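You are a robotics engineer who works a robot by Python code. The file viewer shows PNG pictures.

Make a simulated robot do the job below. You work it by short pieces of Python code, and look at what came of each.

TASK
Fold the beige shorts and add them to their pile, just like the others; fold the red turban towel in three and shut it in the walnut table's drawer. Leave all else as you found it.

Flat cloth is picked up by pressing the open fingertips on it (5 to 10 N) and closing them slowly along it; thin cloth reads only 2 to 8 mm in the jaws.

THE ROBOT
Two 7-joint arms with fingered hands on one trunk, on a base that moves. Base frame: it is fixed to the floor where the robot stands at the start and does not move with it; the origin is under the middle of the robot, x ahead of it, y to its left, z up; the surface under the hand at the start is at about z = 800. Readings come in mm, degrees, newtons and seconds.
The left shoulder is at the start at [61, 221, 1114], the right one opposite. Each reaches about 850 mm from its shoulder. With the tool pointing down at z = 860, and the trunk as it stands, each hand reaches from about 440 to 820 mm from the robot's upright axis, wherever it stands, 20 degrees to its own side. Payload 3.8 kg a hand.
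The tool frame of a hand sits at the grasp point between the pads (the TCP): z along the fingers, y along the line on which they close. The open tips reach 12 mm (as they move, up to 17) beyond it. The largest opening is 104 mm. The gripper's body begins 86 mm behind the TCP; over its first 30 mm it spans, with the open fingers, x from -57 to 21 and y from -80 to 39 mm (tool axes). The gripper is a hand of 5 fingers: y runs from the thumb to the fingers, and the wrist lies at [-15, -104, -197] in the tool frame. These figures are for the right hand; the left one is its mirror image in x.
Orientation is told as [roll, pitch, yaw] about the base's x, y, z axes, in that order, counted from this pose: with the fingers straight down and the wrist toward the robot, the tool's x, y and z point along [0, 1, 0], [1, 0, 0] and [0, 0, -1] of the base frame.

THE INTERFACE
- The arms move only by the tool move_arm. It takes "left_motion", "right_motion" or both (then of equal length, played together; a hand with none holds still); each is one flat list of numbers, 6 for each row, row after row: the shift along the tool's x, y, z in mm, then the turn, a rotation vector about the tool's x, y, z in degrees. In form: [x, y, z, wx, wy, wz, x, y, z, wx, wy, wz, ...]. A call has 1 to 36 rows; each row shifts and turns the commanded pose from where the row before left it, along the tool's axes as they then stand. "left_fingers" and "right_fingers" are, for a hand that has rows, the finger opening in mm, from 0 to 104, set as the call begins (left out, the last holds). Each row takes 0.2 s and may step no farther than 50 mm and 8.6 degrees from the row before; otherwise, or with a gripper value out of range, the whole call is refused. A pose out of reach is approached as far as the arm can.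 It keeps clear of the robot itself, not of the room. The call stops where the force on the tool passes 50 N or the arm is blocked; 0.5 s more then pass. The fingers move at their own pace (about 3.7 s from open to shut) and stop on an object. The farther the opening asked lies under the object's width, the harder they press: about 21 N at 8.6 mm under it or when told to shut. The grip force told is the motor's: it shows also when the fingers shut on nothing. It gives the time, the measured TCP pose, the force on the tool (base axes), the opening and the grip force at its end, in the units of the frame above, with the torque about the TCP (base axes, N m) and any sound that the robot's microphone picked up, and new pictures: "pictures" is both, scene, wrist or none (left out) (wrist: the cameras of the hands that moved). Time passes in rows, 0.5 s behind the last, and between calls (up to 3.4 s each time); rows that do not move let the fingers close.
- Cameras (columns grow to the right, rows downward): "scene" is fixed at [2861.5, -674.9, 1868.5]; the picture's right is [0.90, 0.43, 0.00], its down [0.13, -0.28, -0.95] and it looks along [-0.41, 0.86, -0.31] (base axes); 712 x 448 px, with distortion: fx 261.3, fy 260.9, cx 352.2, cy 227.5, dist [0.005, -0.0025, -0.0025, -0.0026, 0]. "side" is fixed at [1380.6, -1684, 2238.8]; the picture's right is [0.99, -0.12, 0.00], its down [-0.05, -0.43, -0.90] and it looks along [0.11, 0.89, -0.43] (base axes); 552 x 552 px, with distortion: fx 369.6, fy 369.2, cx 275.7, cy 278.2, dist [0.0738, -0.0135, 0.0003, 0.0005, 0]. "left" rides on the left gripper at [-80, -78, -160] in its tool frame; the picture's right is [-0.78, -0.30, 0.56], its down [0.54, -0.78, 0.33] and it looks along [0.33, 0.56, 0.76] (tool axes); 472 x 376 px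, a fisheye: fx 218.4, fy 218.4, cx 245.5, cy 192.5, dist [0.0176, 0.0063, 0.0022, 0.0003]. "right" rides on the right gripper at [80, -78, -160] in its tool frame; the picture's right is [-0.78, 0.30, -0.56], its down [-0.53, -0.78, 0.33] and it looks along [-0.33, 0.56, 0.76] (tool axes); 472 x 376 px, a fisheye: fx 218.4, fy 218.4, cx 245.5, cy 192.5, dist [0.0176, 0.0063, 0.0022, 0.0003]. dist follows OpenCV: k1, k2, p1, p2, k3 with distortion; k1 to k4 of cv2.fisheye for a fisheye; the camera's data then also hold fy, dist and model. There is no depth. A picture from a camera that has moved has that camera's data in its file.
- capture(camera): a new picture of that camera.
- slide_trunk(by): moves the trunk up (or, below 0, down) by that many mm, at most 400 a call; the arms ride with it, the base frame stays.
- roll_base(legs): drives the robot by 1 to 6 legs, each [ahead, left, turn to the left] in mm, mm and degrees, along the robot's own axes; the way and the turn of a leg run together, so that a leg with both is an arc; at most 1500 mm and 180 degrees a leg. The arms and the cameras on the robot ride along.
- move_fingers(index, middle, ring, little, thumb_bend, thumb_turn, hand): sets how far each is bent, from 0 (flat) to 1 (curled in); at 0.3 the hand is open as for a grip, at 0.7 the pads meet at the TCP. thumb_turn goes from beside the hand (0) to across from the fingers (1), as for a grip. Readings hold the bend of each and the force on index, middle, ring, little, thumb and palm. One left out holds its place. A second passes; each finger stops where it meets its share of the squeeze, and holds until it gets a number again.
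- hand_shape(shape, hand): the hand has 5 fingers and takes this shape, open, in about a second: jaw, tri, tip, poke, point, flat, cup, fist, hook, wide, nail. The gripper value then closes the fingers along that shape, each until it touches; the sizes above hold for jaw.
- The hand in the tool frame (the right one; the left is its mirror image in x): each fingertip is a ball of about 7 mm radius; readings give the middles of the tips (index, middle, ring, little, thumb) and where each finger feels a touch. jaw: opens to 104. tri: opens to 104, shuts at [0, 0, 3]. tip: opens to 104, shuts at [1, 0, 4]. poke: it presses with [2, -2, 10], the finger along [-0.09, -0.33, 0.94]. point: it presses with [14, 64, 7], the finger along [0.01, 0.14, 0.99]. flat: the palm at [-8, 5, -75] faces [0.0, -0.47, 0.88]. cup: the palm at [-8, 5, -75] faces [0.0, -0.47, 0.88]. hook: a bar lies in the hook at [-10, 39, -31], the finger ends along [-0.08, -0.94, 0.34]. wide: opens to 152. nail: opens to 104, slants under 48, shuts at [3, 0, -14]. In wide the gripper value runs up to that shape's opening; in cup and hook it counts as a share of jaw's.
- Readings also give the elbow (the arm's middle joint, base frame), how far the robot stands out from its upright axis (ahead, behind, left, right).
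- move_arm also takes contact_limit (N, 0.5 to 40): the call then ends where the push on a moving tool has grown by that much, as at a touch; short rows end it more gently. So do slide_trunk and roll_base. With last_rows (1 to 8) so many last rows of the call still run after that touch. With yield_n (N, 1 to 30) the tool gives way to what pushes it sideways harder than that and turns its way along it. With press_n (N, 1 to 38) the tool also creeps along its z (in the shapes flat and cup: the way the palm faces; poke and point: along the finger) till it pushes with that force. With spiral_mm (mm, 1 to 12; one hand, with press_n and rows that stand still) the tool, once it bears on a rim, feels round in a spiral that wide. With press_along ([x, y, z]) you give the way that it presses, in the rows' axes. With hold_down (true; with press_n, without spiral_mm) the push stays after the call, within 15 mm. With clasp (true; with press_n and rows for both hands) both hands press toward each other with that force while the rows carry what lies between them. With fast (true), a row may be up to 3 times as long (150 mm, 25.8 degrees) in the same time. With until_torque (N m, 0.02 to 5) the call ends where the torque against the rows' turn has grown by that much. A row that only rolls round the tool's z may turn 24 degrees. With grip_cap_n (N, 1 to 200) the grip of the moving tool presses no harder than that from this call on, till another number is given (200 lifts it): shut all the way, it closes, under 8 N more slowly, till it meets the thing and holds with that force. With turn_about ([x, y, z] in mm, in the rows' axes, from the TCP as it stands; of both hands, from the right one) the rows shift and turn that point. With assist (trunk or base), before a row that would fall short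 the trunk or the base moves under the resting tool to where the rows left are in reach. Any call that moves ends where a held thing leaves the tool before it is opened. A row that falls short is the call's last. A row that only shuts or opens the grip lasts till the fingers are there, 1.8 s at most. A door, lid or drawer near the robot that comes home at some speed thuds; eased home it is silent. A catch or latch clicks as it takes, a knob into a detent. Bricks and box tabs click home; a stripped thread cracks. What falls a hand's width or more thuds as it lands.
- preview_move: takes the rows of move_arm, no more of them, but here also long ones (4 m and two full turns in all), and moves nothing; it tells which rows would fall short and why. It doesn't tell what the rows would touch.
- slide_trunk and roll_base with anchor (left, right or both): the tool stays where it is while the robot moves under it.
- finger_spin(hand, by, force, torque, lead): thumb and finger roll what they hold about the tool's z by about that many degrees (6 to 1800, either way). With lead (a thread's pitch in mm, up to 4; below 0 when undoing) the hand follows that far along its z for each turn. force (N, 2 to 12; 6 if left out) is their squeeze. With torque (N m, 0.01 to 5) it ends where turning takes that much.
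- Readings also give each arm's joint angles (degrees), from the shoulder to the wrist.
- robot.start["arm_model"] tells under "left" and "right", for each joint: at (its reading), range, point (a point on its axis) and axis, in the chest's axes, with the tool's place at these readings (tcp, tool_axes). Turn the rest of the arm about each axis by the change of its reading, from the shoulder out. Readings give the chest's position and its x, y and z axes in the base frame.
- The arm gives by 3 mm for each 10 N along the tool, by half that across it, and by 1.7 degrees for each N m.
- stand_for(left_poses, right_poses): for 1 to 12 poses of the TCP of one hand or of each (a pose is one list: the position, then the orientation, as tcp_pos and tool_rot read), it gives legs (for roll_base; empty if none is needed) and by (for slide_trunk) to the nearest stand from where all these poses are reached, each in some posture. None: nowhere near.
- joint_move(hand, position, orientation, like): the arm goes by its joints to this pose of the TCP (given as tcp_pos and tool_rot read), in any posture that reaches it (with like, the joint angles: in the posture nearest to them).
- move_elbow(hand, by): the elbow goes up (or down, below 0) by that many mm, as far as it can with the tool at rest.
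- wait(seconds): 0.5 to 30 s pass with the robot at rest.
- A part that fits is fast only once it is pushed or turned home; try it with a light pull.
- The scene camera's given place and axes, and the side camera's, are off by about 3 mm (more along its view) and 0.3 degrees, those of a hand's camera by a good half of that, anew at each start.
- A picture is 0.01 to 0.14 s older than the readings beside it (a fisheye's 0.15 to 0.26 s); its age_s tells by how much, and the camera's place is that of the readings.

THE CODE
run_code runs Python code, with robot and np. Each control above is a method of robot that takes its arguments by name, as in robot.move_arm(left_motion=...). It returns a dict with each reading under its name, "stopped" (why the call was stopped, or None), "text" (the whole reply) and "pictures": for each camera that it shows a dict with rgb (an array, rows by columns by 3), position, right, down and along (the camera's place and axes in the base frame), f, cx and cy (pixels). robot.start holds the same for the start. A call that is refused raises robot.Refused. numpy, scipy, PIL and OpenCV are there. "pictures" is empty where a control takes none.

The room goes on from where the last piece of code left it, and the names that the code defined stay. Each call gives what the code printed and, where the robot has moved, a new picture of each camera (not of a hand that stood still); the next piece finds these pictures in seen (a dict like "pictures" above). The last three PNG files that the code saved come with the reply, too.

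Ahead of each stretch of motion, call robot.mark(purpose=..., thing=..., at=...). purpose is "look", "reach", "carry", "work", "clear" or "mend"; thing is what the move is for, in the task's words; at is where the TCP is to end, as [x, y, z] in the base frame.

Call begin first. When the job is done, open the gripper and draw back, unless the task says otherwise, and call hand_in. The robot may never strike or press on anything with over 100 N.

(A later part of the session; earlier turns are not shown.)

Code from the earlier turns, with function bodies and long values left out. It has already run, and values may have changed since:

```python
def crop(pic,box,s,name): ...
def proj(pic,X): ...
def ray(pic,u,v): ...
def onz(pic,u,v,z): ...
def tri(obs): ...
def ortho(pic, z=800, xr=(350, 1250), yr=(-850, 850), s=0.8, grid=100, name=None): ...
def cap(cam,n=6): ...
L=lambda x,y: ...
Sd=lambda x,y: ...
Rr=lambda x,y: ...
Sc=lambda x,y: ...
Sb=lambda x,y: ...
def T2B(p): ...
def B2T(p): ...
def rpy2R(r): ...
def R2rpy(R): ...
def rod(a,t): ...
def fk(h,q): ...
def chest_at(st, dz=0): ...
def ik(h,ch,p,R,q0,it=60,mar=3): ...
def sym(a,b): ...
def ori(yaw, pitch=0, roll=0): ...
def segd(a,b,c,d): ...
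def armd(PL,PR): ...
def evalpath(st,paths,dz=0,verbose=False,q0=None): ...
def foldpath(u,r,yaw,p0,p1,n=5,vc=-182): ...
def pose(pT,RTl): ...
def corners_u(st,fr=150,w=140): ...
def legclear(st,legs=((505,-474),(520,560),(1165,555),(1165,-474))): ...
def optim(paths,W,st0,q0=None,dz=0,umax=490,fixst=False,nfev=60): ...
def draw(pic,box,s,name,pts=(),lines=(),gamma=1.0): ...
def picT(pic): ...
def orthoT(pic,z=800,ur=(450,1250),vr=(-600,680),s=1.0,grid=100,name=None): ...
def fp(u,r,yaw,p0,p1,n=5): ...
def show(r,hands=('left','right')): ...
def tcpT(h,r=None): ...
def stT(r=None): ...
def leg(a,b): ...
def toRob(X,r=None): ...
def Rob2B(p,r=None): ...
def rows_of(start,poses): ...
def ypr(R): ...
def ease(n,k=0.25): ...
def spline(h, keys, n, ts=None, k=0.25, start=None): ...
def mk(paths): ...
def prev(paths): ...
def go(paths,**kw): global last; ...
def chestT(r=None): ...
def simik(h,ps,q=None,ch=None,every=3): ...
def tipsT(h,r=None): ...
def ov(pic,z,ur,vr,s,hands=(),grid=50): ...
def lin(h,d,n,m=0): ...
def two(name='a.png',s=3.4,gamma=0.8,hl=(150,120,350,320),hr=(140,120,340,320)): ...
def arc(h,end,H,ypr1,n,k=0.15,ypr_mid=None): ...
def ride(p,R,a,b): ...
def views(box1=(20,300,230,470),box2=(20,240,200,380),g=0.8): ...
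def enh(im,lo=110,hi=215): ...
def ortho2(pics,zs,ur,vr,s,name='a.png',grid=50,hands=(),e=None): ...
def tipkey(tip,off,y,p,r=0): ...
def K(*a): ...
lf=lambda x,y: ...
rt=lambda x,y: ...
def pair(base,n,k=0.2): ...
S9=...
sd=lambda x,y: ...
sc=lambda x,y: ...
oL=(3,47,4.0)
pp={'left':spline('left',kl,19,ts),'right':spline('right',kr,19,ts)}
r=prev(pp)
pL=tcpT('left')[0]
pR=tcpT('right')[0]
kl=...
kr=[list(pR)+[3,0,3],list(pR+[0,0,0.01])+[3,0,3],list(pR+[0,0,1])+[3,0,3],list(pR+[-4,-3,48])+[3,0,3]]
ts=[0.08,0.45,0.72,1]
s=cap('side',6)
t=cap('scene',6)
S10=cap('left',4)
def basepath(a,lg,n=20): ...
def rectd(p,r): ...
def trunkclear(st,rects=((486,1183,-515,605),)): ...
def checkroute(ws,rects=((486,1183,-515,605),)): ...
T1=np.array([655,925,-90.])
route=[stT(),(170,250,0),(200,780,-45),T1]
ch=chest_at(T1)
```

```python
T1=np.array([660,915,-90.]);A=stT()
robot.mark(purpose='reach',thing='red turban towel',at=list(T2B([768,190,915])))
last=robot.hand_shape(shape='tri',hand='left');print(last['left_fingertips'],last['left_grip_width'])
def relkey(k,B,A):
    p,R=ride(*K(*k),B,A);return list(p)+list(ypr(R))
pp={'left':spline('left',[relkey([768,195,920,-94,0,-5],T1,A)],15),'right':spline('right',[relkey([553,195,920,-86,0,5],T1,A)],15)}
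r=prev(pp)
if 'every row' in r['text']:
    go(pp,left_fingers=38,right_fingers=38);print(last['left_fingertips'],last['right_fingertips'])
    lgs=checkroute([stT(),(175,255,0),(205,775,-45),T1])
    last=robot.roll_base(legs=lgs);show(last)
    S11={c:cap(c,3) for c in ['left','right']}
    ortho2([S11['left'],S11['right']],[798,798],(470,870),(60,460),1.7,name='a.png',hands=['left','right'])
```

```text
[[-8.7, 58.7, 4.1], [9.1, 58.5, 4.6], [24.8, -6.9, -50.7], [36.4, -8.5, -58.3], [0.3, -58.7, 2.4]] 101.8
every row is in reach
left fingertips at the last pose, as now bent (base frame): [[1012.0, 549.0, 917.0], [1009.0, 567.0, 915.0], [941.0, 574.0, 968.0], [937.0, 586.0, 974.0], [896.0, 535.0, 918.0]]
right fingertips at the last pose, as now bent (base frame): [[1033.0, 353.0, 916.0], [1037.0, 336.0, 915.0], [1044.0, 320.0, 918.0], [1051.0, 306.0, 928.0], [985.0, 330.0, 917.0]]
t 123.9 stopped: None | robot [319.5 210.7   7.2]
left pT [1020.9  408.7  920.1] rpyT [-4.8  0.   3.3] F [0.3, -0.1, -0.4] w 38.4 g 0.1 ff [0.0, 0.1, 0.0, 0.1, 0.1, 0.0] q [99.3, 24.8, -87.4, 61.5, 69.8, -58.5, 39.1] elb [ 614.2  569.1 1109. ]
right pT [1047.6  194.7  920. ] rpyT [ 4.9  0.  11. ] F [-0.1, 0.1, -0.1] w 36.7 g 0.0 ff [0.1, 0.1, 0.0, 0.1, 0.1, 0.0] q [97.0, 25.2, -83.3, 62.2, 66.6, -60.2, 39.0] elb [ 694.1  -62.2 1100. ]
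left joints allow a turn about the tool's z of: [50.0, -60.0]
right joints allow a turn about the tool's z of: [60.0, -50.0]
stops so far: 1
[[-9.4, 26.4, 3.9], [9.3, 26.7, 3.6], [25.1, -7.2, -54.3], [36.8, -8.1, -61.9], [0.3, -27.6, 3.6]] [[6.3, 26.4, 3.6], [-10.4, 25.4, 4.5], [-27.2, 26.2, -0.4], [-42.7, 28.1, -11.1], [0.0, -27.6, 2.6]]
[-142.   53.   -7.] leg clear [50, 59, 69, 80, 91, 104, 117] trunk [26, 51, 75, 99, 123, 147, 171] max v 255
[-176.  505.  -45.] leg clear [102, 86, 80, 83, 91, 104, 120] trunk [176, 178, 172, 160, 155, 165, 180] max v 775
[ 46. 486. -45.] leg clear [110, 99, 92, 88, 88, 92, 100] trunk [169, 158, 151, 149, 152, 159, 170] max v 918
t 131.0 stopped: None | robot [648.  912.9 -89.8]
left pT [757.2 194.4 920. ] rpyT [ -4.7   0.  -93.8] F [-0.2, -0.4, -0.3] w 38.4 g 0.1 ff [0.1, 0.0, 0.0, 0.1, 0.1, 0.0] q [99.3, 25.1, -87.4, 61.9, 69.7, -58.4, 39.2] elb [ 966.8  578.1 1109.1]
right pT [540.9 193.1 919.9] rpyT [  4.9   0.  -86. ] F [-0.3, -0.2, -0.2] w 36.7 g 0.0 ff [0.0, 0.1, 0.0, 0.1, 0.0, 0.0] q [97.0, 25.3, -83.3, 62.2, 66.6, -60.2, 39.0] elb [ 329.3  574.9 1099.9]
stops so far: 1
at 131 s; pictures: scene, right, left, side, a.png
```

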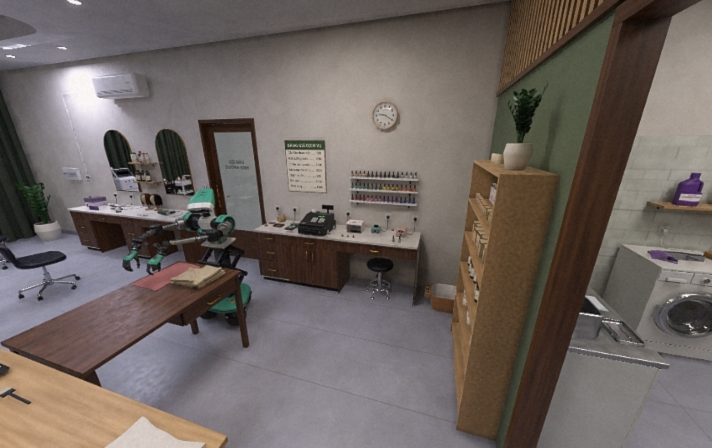

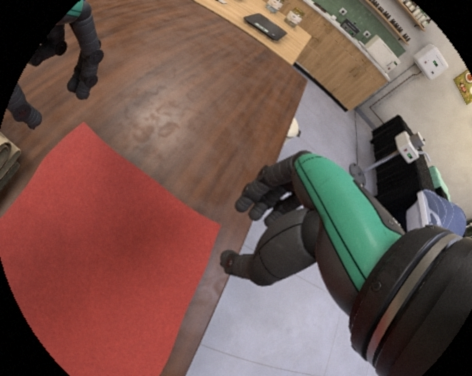

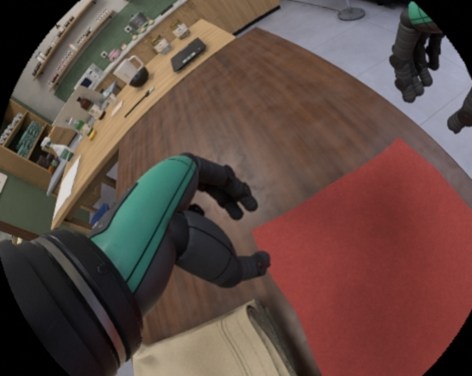

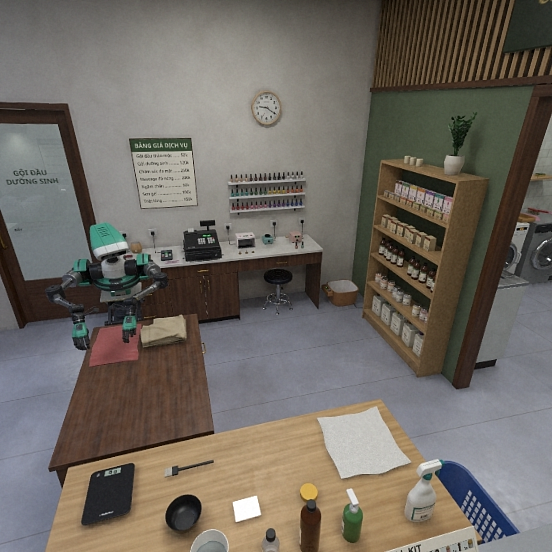

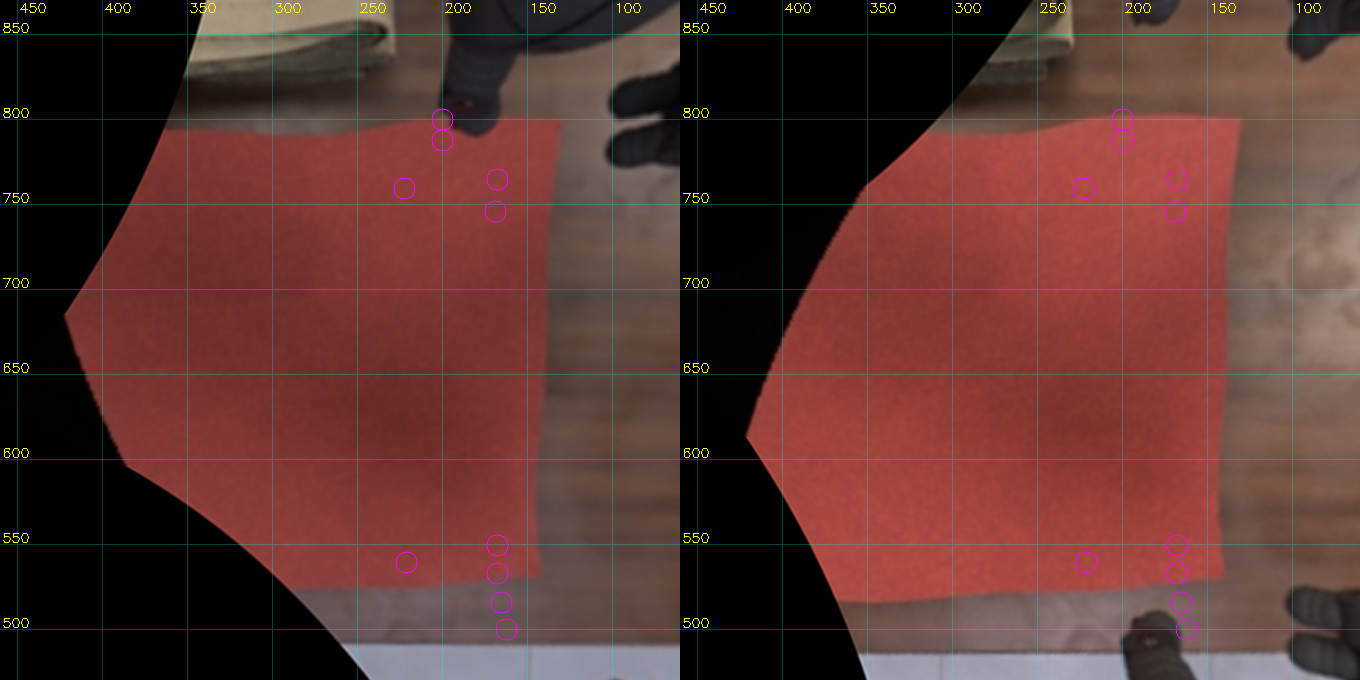

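```python
robot.mark(purpose='reach',thing='red turban towel',at=list(T2B([772,164,808])))
pp={'left':spline('left',[[770,167,860,-92,0,-3],[773,164,822,-92,0,-3]],9),'right':spline('right',[[557,175,860,-87,0,5],[559,173,824,-87,0,5]],9)}
r=prev(pp)
if 'every row' in r['text']:
    go(pp)
    go({'left':lin('left',[0,0,-3],2,6),'right':lin('right',[0,0,-3],2,6)},press_n=6)
    for h in ('left','right'):print(tipsT(h))
    two('b.png',s=3.2)
    if all(last[h+'_ft_force'][2]>3.5 for h in ('left','right')):
        last=robot.move_arm(left_motion=[0,-2.5,0,0,0,0]*7+[0]*6*4,right_motion=[0,-2.5,0,0,0,0]*7+[0]*6*4,left_fingers=0,right_fingers=0,press_n=6);show(last)
        two('c.png',s=3.2)
```

```text
every row is in reach
left fingertips at the last pose, as now bent (base frame): [[737.0, 243.0, 818.0], [755.0, 245.0, 817.0], [770.0, 279.0, 875.0], [783.0, 282.0, 882.0], [740.0, 296.0, 819.0]]
right fingertips at the last pose, as now bent (base frame): [[541.0, 225.0, 821.0], [524.0, 222.0, 819.0], [507.0, 218.0, 822.0], [492.0, 214.0, 832.0], [525.0, 276.0, 821.0]]
t 133.9 stopped: None | robot [647.8 912.9 -89.8]
left pT [773.3 163.6 822.1] rpyT [ -3.    0.3 -91.9] F [-0.1, -0.5, -0.2] w 38.4 g 0.0 ff [0.1, 0.1, 0.0, 0.1, 0.0, 0.0] q [90.3, 15.7, -87.3, 42.5, 67.2, -48.9, 32.7] elb [ 921.5  570.4 1063. ]
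right pT [559.5 172.6 824. ] rpyT [  4.9   0.2 -87. ] F [-0.2, 0.0, -0.2] w 36.7 g 0.1 ff [0.0, 0.0, 0.0, 0.0, 0.0, 0.1] q [88.6, 15.8, -83.8, 47.1, 62.6, -50.7, 37.1] elb [ 376.6  568.2 1057.1]
left joints allow a turn about the tool's z of: [30.0, -40.0]
right joints allow a turn about the tool's z of: [40.0, -30.0]
stops so far: 1
t 136.0 stopped: None | robot [647.8 912.9 -89.8]
left pT [773.7 163.4 808.6] rpyT [ -3.   -0.3 -91.8] F [0.7, -0.8, 6.5] w 38.6 g 0.0 ff [0.0, 0.0, 0.0, 0.1, 0.0, 0.0] q [88.8, 14.8, -87.1, 40.6, 66.3, -47.0, 32.4] elb [ 916.5  571.1 1056.1]
right pT [561.3 172.9 812.2] rpyT [  4.8  -0.3 -87. ] F [-0.7, -0.5, 6.3] w 37.4 g 0.2 ff [0.0, 0.1, 0.0, 0.0, 0.1, 0.0] q [87.3, 15.0, -83.9, 45.8, 61.6, -49.0, 37.2] elb [ 380.7  568.5 1051. ]
left joints allow a turn about the tool's z of: [20.0, -30.0]
right joints allow a turn about the tool's z of: [40.0, -30.0]
stops so far: 1
[[763.3 137.3 805.3]
 [780.7 137.6 804.6]
 [801.8 170.  861.5]
 [813.9 170.6 868.4]
 [774.6 191.  804.8]]
[[569.3 146.8 809.3]
 [552.7 146.9 807. ]
 [535.6 145.3 810.5]
 [519.4 142.6 819.8]
 [560.1 200.4 809.5]]
t 138.8 stopped: None | robot [647.8 913.  -89.8]
left pT [771.3 181.3 808.9] rpyT [ -3.2  -0.2 -91.9] F [-3.9, -0.5, 5.1] w 0.0 g 21.3 ff [0.0, 0.0, 0.0, 0.0, 0.1, 0.0] q [88.7, 20.2, -88.1, 51.4, 62.9, -48.7, 39.0] elb [ 943.5  577.2 1056.2]
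right pT [561.8 190.7 812.5] rpyT [  5.   -0.3 -87. ] F [2.4, 0.6, 5.8] w 0.0 g 20.8 ff [0.0, 0.1, 0.1, 0.0, 0.0, 0.1] q [86.9, 19.8, -84.4, 55.2, 58.7, -50.9, 42.8] elb [ 357.2  573.9 1049.1]
left joints allow a turn about the tool's z of: [40.0, -50.0]
right joints allow a turn about the tool's z of: [50.0, -40.0]
stops so far: 1
at 139 s; pictures: scene, right, left, side, b.png, c.png
```

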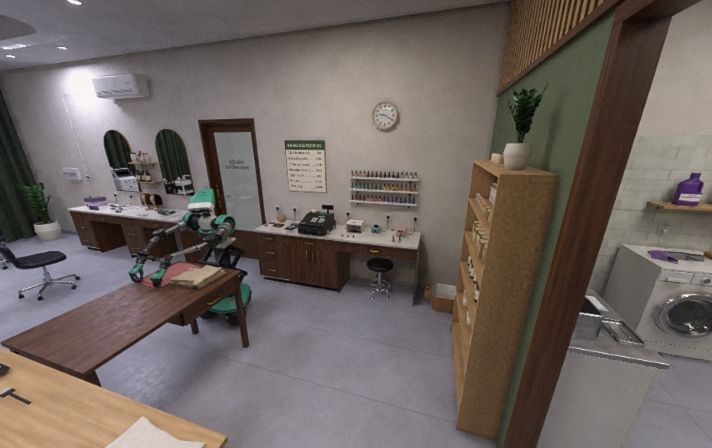

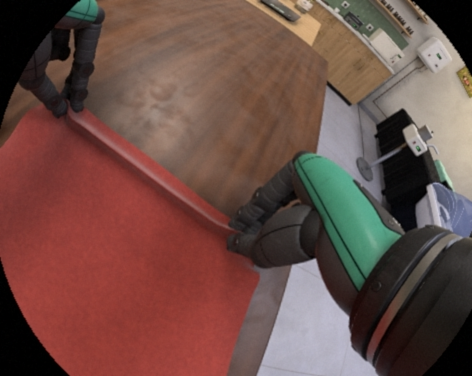

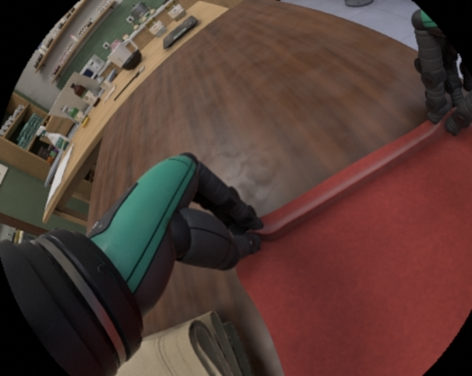

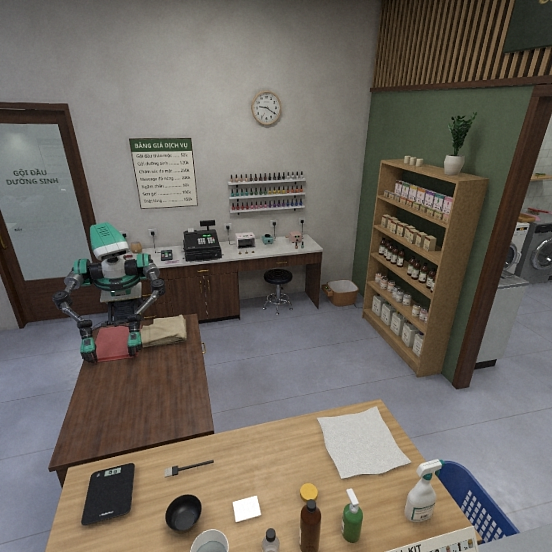

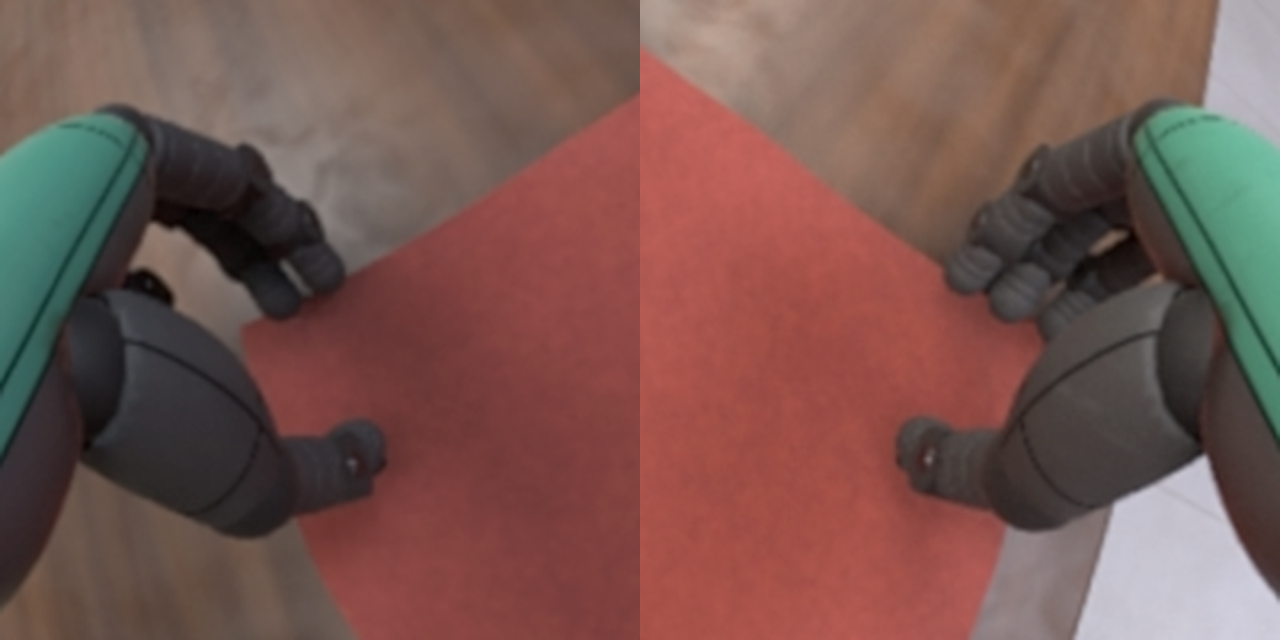

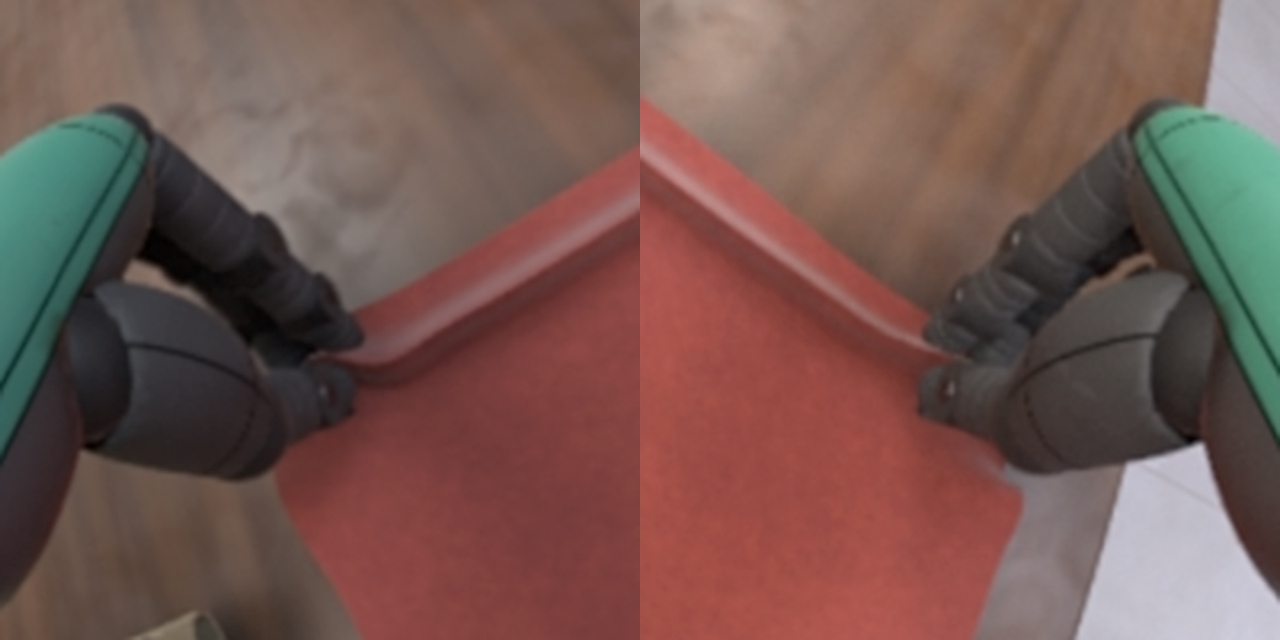

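```python
robot.mark(purpose='work',thing='red turban towel',at=list(T2B([770,347,820])))
pp={'left':arc('left',[770,347,823],62,[-91,0,-3],18,k=0.2,ypr_mid=[-91,-10,-3]),'right':arc('right',[559,348,827],60,[-88,0,5],18,k=0.2,ypr_mid=[-88,-10,5])}
r=prev(pp)
if 'every row' in r['text']:
    go(pp);S12={c:cap(c,3) for c in ['left','right']}
    ortho2([S12['left'],S12['right']],[800,800],(470,870),(200,600),1.7,name='a.png',hands=['left','right'],e=2)
    two('c.png',hl=(150,54,472,376),hr=(0,54,322,376),s=2.1,gamma=0.8)
```

```text
every row is in reach
left fingertips at the last pose, as now bent (base frame): [[707.0, 447.0, 815.0], [728.0, 448.0, 814.0], [744.0, 460.0, 883.0], [756.0, 461.0, 887.0], [716.0, 460.0, 816.0]]
right fingertips at the last pose, as now bent (base frame): [[509.0, 418.0, 819.0], [495.0, 416.0, 818.0], [476.0, 416.0, 820.0], [460.0, 413.0, 831.0], [501.0, 433.0, 819.0]]
t 143.3 stopped: None | robot [647.8 912.9 -89.8]
left pT [770.6 346.4 821.6] rpyT [ -3.3  -0.2 -91.4] F [-4.5, -2.6, 2.7] w 0.0 g 20.5 ff [0.0, 0.0, 0.0, 0.1, 0.0, 0.0] q [88.5, 47.1, -91.7, 106.1, 45.9, -62.5, 69.7] elb [1063.5  641.1 1067. ]
right pT [559.7 348.1 824.3] rpyT [  5.2   0.  -87.8] F [3.9, 0.8, 1.1] w 0.0 g 21.0 ff [0.0, 0.1, 0.0, 0.0, 0.0, 0.0] q [85.0, 43.8, -87.3, 105.6, 44.7, -65.0, 70.7] elb [ 246.7  627.7 1052.9]
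left joints allow a turn about the tool's z of: [160.0, -140.0]
right joints allow a turn about the tool's z of: [140.0, -160.0]
stops so far: 1
at 143 s; pictures: scene, right, left, side, a.png, c.png
```

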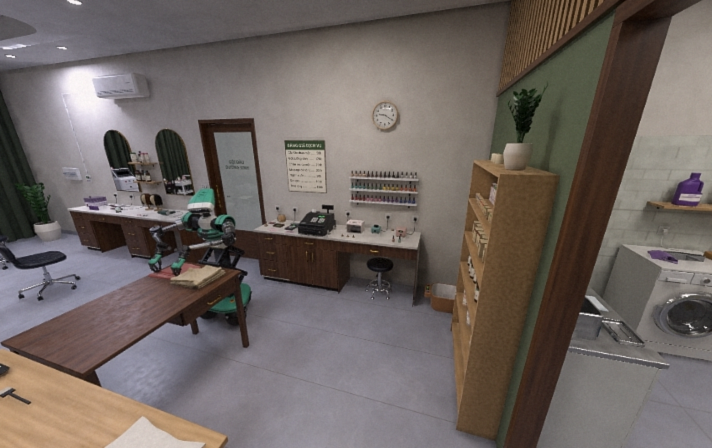

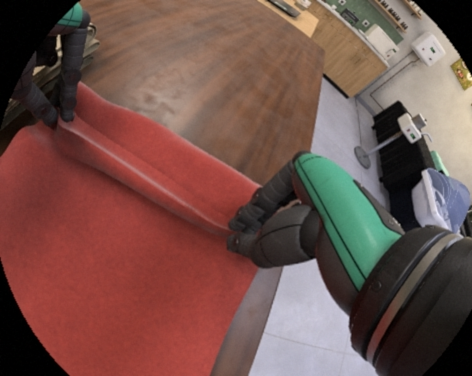

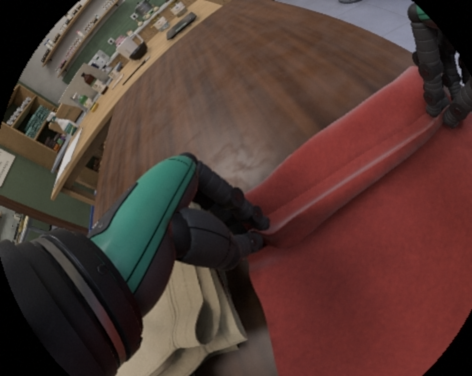

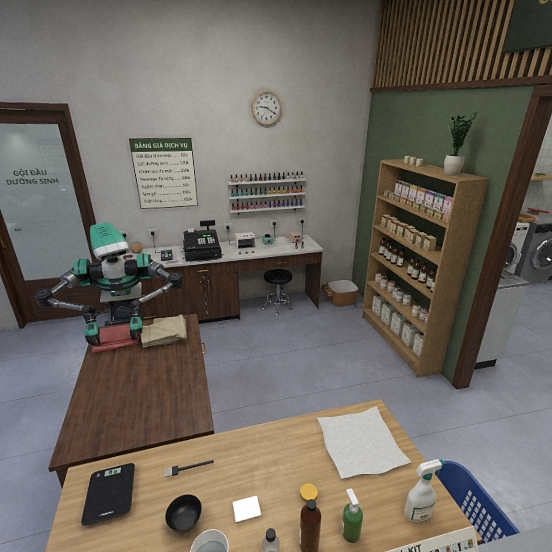

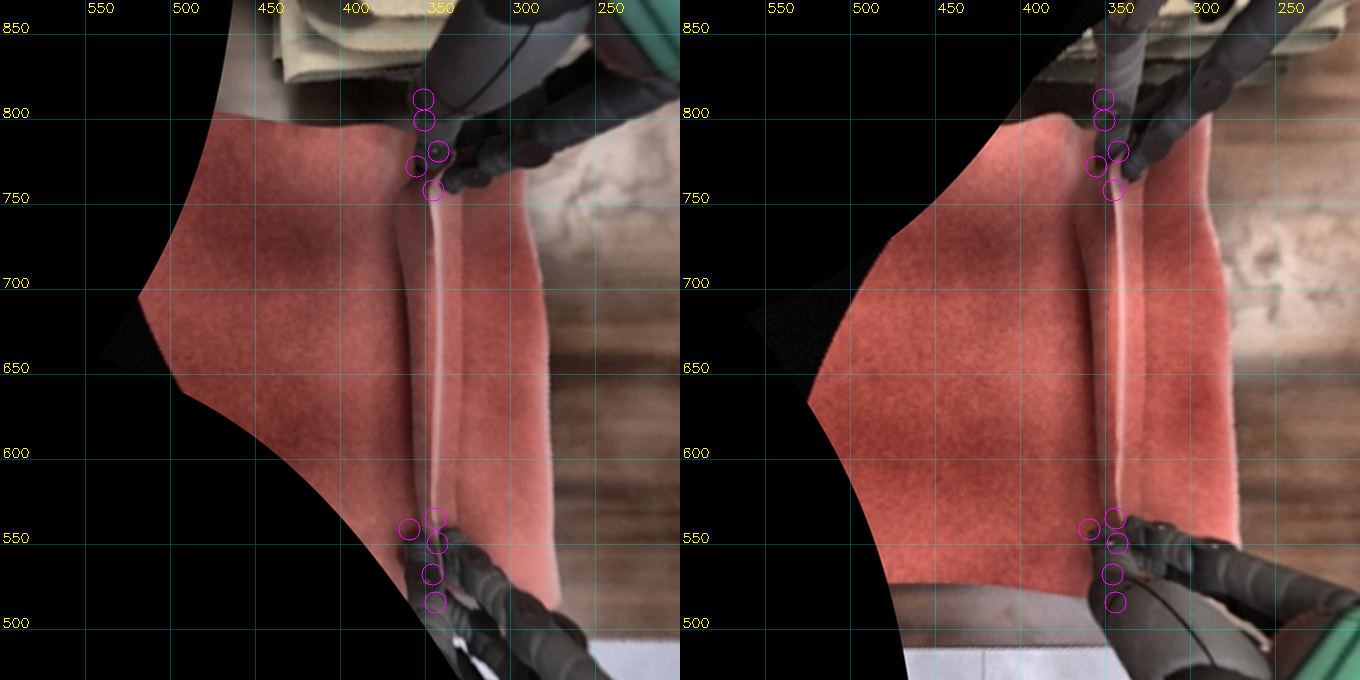

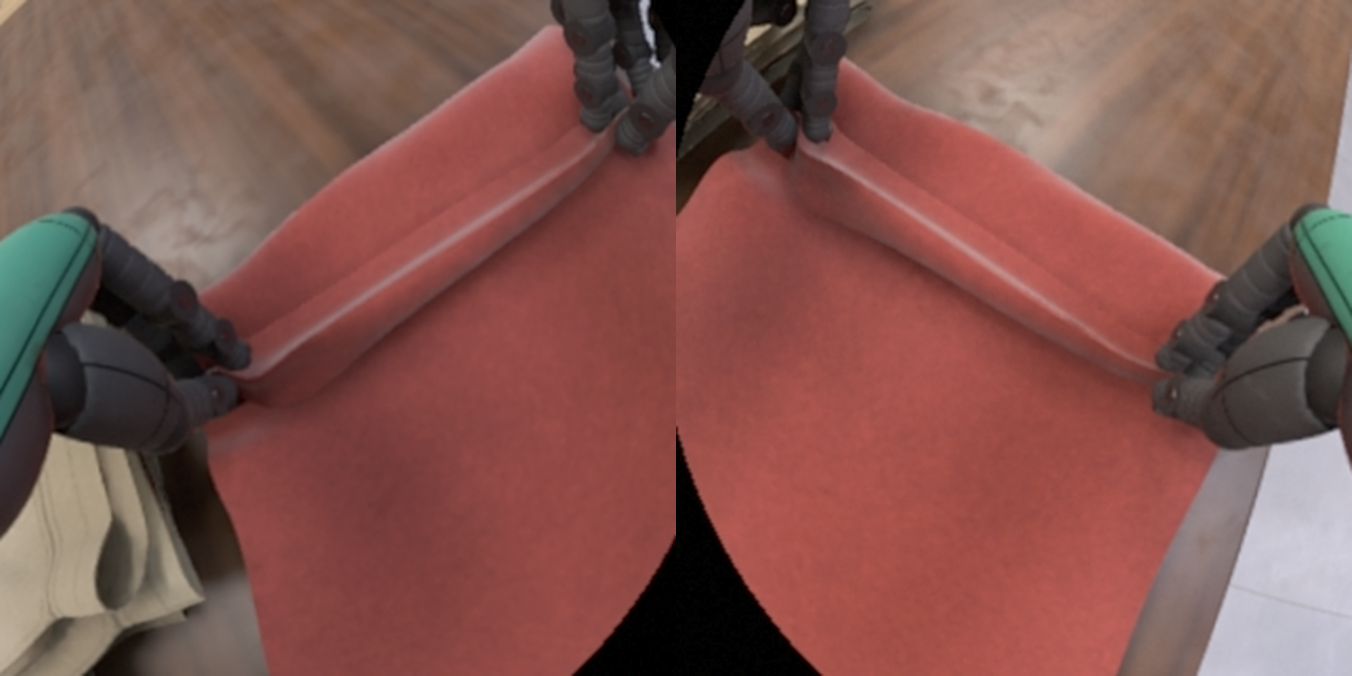

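```python
robot.mark(purpose='work',thing='red turban towel',at=list(T2B([768,440,850])))
oT=(0,21,3.8);oJ=(-10,21,4.4)
kl=[tipkey([769,331,812],oT,-91,6,-3),tipkey([769,336,808.5],oT,-91,13,-3),tipkey([768,375,808.5],oT,-91,14,-3),tipkey([768,409,809.5],oT,-91,14,-3),tipkey([768,424,845],oT,-91,12,-3)]
kr=[tipkey([551,331,815],oJ,-88,6,4),tipkey([551,336,811],oJ,-88,13,3),tipkey([551,375,811],oJ,-88,14,3),tipkey([551,406,812],oJ,-88,14,3),tipkey([551,422,848],oJ,-88,12,3)]
ts=[0.18,0.33,0.57,0.8,1]
pp={'left':spline('left',kl,18,ts,k=0.1),'right':spline('right',kr,18,ts,k=0.1)}
r=prev(pp)
if 'every row' in r['text']:
    go(pp,left_fingers=28,right_fingers=28);S12={c:cap(c,3) for c in ['left','right']}
    ortho2([S12['left'],S12['right']],[800,800],(470,870),(220,620),1.7,name='a.png',hands=['left','right'],e=2)
    two('c.png',hl=(150,54,472,376),hr=(0,54,322,376),s=2.1,gamma=0.8)
```

```text
every row is in reach
left fingertips at the last pose, as now bent (base frame): [[688.0, 544.0, 847.0], [711.0, 545.0, 846.0], [729.0, 540.0, 914.0], [741.0, 543.0, 920.0], [700.0, 556.0, 850.0]]
right fingertips at the last pose, as now bent (base frame): [[497.0, 512.0, 851.0], [482.0, 509.0, 851.0], [464.0, 510.0, 854.0], [449.0, 504.0, 866.0], [489.0, 526.0, 855.0]]
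t 148.4 stopped: None | robot [647.8 912.9 -89.8]
left pT [769.  443.9 851.6] rpyT [ -2.6  12.4 -90.6] F [-0.2, -0.4, -0.4] w 27.6 g 0.0 ff [0.1, 0.0, 0.0, 0.0, 0.0, 0.1] q [91.6, 52.7, -88.6, 120.1, 60.4, -76.5, 70.7] elb [1084.1  658.4 1082.1]
right pT [558.2 441.5 857.4] rpyT [  2.6  12.4 -88.4] F [0.1, 0.0, 0.1] w 29.9 g 0.0 ff [0.0, 0.1, 0.0, 0.0, 0.0, 0.0] q [88.3, 47.5, -84.1, 118.6, 58.9, -80.7, 72.1] elb [ 231.8  635.8 1069. ]
left joints allow a turn about the tool's z of: [210.0, -120.0]
right joints allow a turn about the tool's z of: [120.0, -210.0]
stops so far: 1
at 148 s; pictures: scene, right, left, side, a.png, c.png
```

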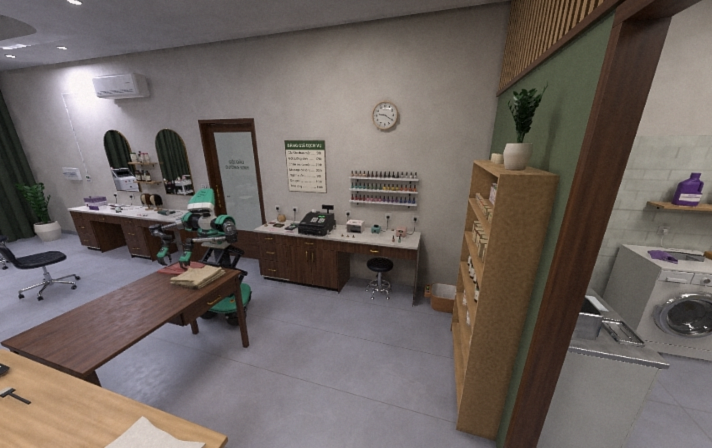

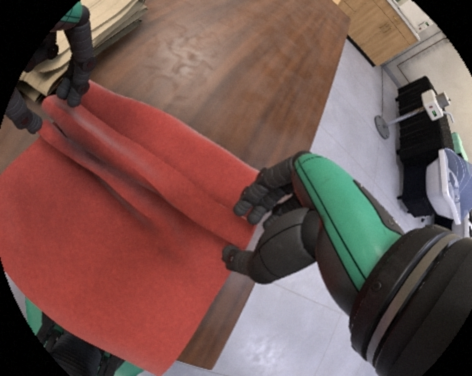

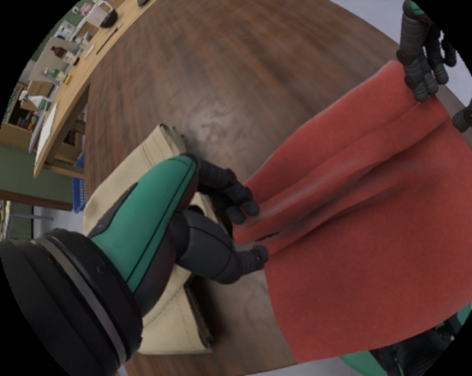

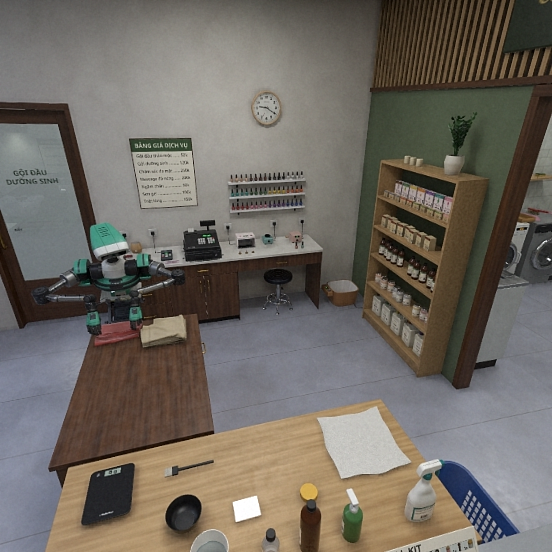

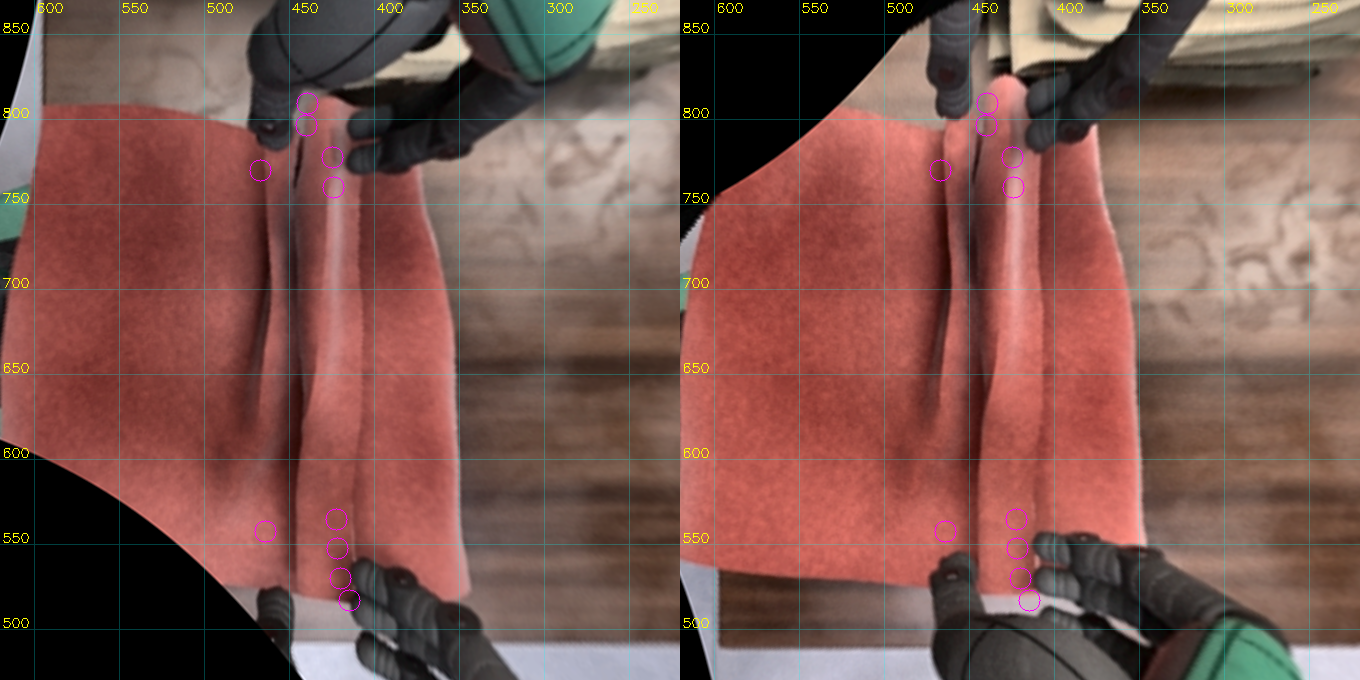

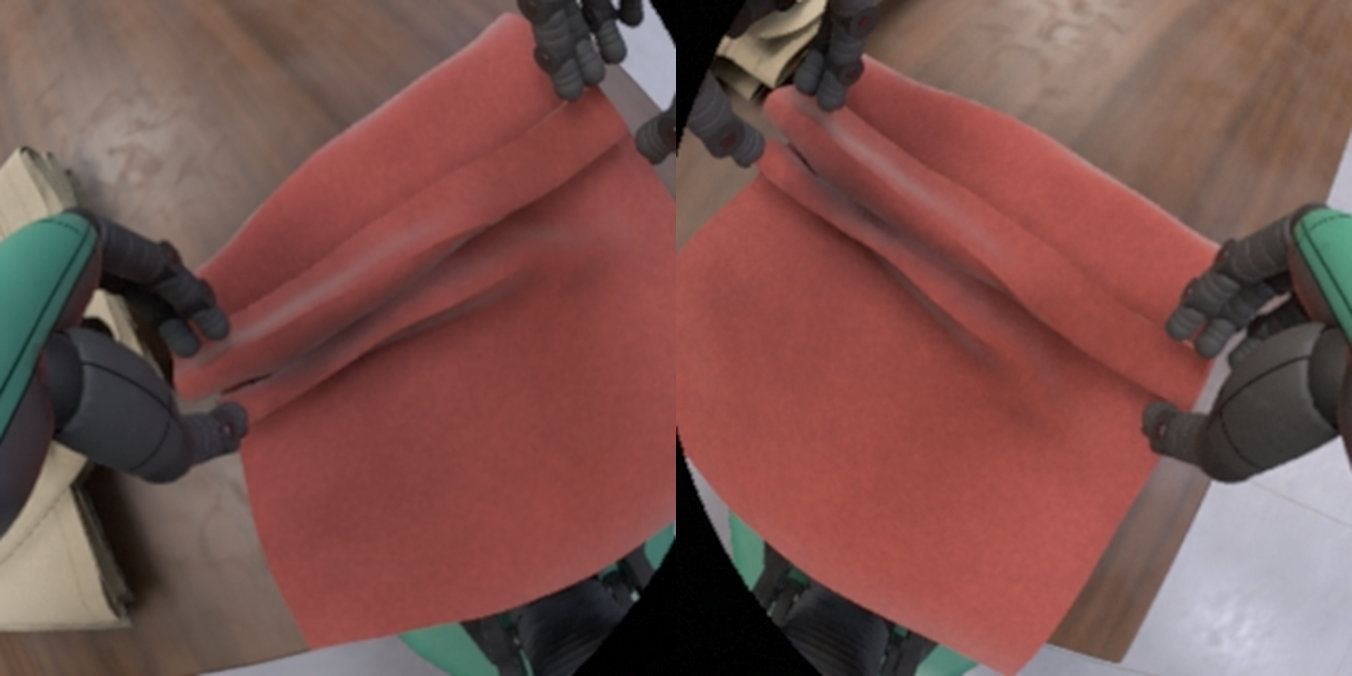

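```python
ortho2([S12['left'],S12['right']],[797,797],(490,850),(320,680),1.9,name='a.png',e=2)
s=cap('side',6);draw(s,(80,310,160,360),12,'b.png',gamma=0.9)
for nm,a,b in [('near L corner',(S12['left'],150+312/2.1-.5,54+648/2.1-.5),None),('near R corner',(S12['right'],(1015-676)/2.1-.5,54+674/2.1-.5),None)]:
    print(nm,[B2T(onz(*a,z)) for z in (797,785,775)])
```

```text
near L corner [array([808.6, 595.2, 797. ]), array([814.4, 600.9, 785. ]), array([819.2, 605.6, 775. ])]
near R corner [array([541.7, 625. , 797. ]), array([537.2, 632.1, 785. ]), array([533.6, 638. , 775. ])]
at 148 s; pictures: a.png, b.png
```

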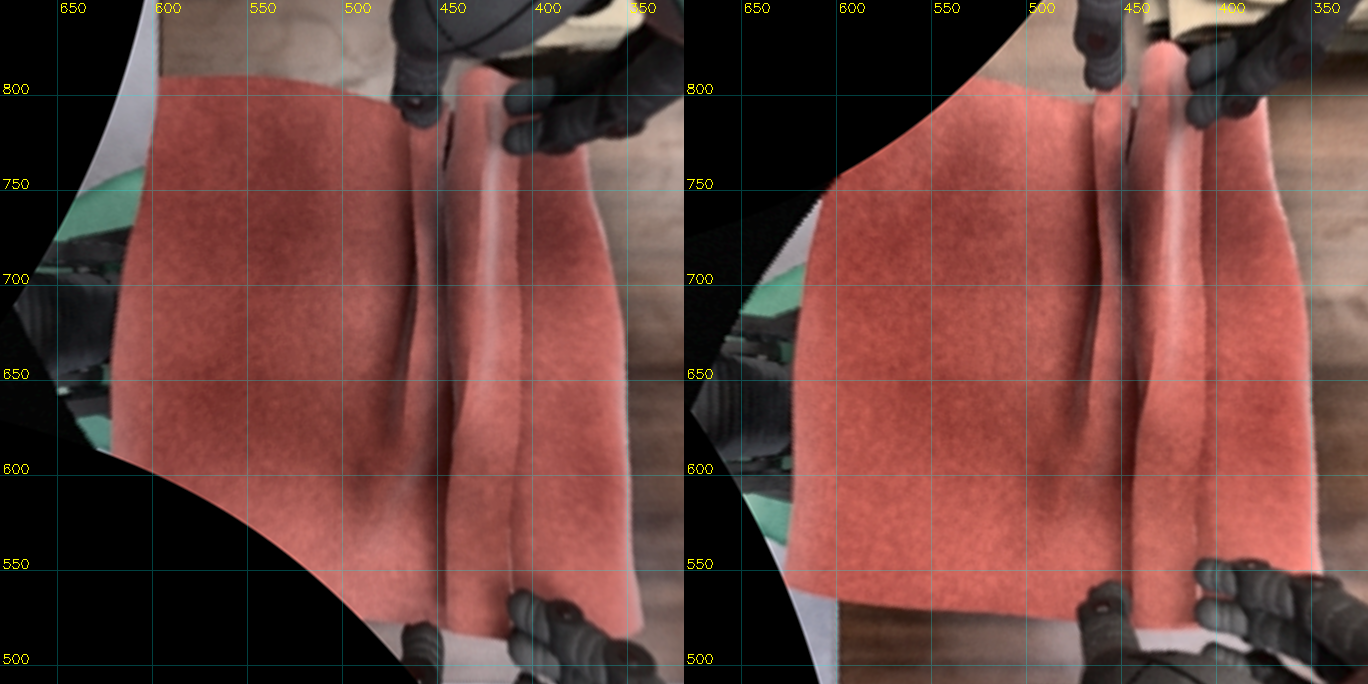

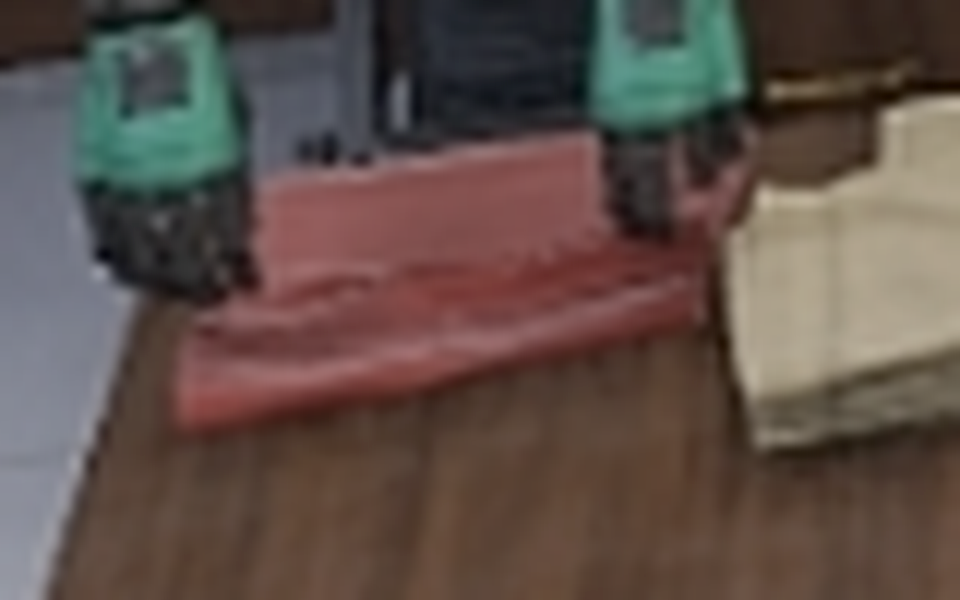

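```python
robot.mark(purpose='mend',thing='red turban towel',at=list(T2B([778,550,812])))
kl=[tipkey([776,478,848],oT,-91,12,-3),tipkey([779,494,826],oT,-91,12,-3),tipkey([779,495,812],oT,-91,12,-3)]
kr=[[558,480,853,-88,5,4],[558,496,835,-88,0,4],[558,497,820,-88,0,4]]
ts=[0.5,0.8,1]
pp={'left':spline('left',kl,9,ts),'right':spline('right',kr,9,ts)}
chk={'left':pp['left']+[K(*tipkey([779,533,804],oT,-91,12,-3))],'right':pp['right']+[K(558,497,811,-88,0,4)]}
r=prev(chk)
if 'every row' in r['text']:
    go(pp,left_fingers=28,right_fingers=40)
    go({'left':lin('left',[0,0,-3],2,6),'right':lin('right',[0,0,-3],2,6)},press_n=4)
    if all(last[h+'_ft_force'][2]>2 for h in ('left','right')):
        go({'left':lin('left',[-2,38,0],7,1),'right':lin('right',[0,0,0],7,1)},press_n=3)
    S13={c:cap(c,3) for c in ['left','right']}
    ortho2([S13['left'],S13['right']],[797,797],(490,850),(320,680),1.9,name='a.png',e=2,hands=['left','right'])
```

```text
every row is in reach
left fingertips at the last pose, as now bent (base frame): [[689.0, 635.0, 804.0], [706.0, 637.0, 803.0], [724.0, 655.0, 866.0], [736.0, 657.0, 872.0], [693.0, 678.0, 813.0]]
right fingertips at the last pose, as now bent (base frame): [[493.0, 550.0, 806.0], [477.0, 547.0, 805.0], [460.0, 544.0, 808.0], [446.0, 539.0, 819.0], [480.0, 592.0, 807.0]]
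t 150.6 stopped: None | robot [647.8 912.9 -89.8]
left pT [779.6 514.5 820.4] rpyT [ -3.1  12.2 -91.2] F [-0.1, -0.6, 0.0] w 27.6 g 0.0 ff [0.1, 0.1, 0.0, 0.0, 0.0, 0.1] q [87.0, 61.1, -92.2, 134.3, 52.0, -75.4, 77.9] elb [1110.4  695.2 1073. ]
right pT [558.5 496.6 819.4] rpyT [  3.9  -0.2 -88. ] F [-0.1, 0.1, 0.0] w 40.4 g 0.0 ff [0.1, 0.0, 0.0, 0.0, 0.1, 0.0] q [81.0, 54.8, -91.7, 136.4, 32.6, -78.3, 87.4] elb [ 206.1  668.8 1048.1]
left joints allow a turn about the tool's z of: [230.0, -100.0]
right joints allow a turn about the tool's z of: [90.0, -240.0]
stops so far: 1
t 152.4 stopped: None | robot [647.8 912.9 -89.8]
left pT [778.8 514.9 815.2] rpyT [ -3.2  11.9 -91.3] F [-0.4, -1.0, 3.9] w 28.6 g 0.0 ff [0.0, 0.1, 0.1, 0.0, 0.1, 0.0] q [86.2, 61.0, -92.6, 134.1, 50.7, -74.8, 78.2] elb [1110.4  694.3 1070. ]
right pT [558.5 497.  812.9] rpyT [  3.9  -0.4 -88. ] F [0.2, 0.0, 5.0] w 38.1 g 0.1 ff [0.0, 0.0, 0.1, 0.0, 0.0, 0.0] q [80.1, 54.6, -92.2, 135.9, 31.2, -77.7, 87.7] elb [ 206.2  669.8 1043.9]
left joints allow a turn about the tool's z of: [230.0, -100.0]
right joints allow a turn about the tool's z of: [90.0, -240.0]
stops so far: 1
t 154.4 stopped: None | robot [647.8 912.9 -89.8]
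left pT [777.9 553.  816.9] rpyT [ -3.2  12.2 -91.2] F [-0.3, -0.7, 0.1] w 29.1 g 0.1 ff [0.1, 0.1, 0.1, 0.0, 0.1, 0.1] q [84.6, 63.8, -92.9, 141.4, 48.1, -77.5, 82.1] elb [1118.2  707.2 1069.2]
right pT [558.6 496.7 812.8] rpyT [  3.9  -0.3 -88. ] F [0.0, -0.2, 3.7] w 38.9 g 0.1 ff [0.1, 0.0, 0.0, 0.1, 0.1, 0.0] q [80.1, 54.6, -92.1, 135.9, 31.3, -77.8, 87.7] elb [ 206.2  669.8 1043.9]
left joints allow a turn about the tool's z of: [240.0, -90.0]
right joints allow a turn about the tool's z of: [90.0, -240.0]
stops so far: 1
at 155 s; pictures: scene, right, left, side, a.png
```

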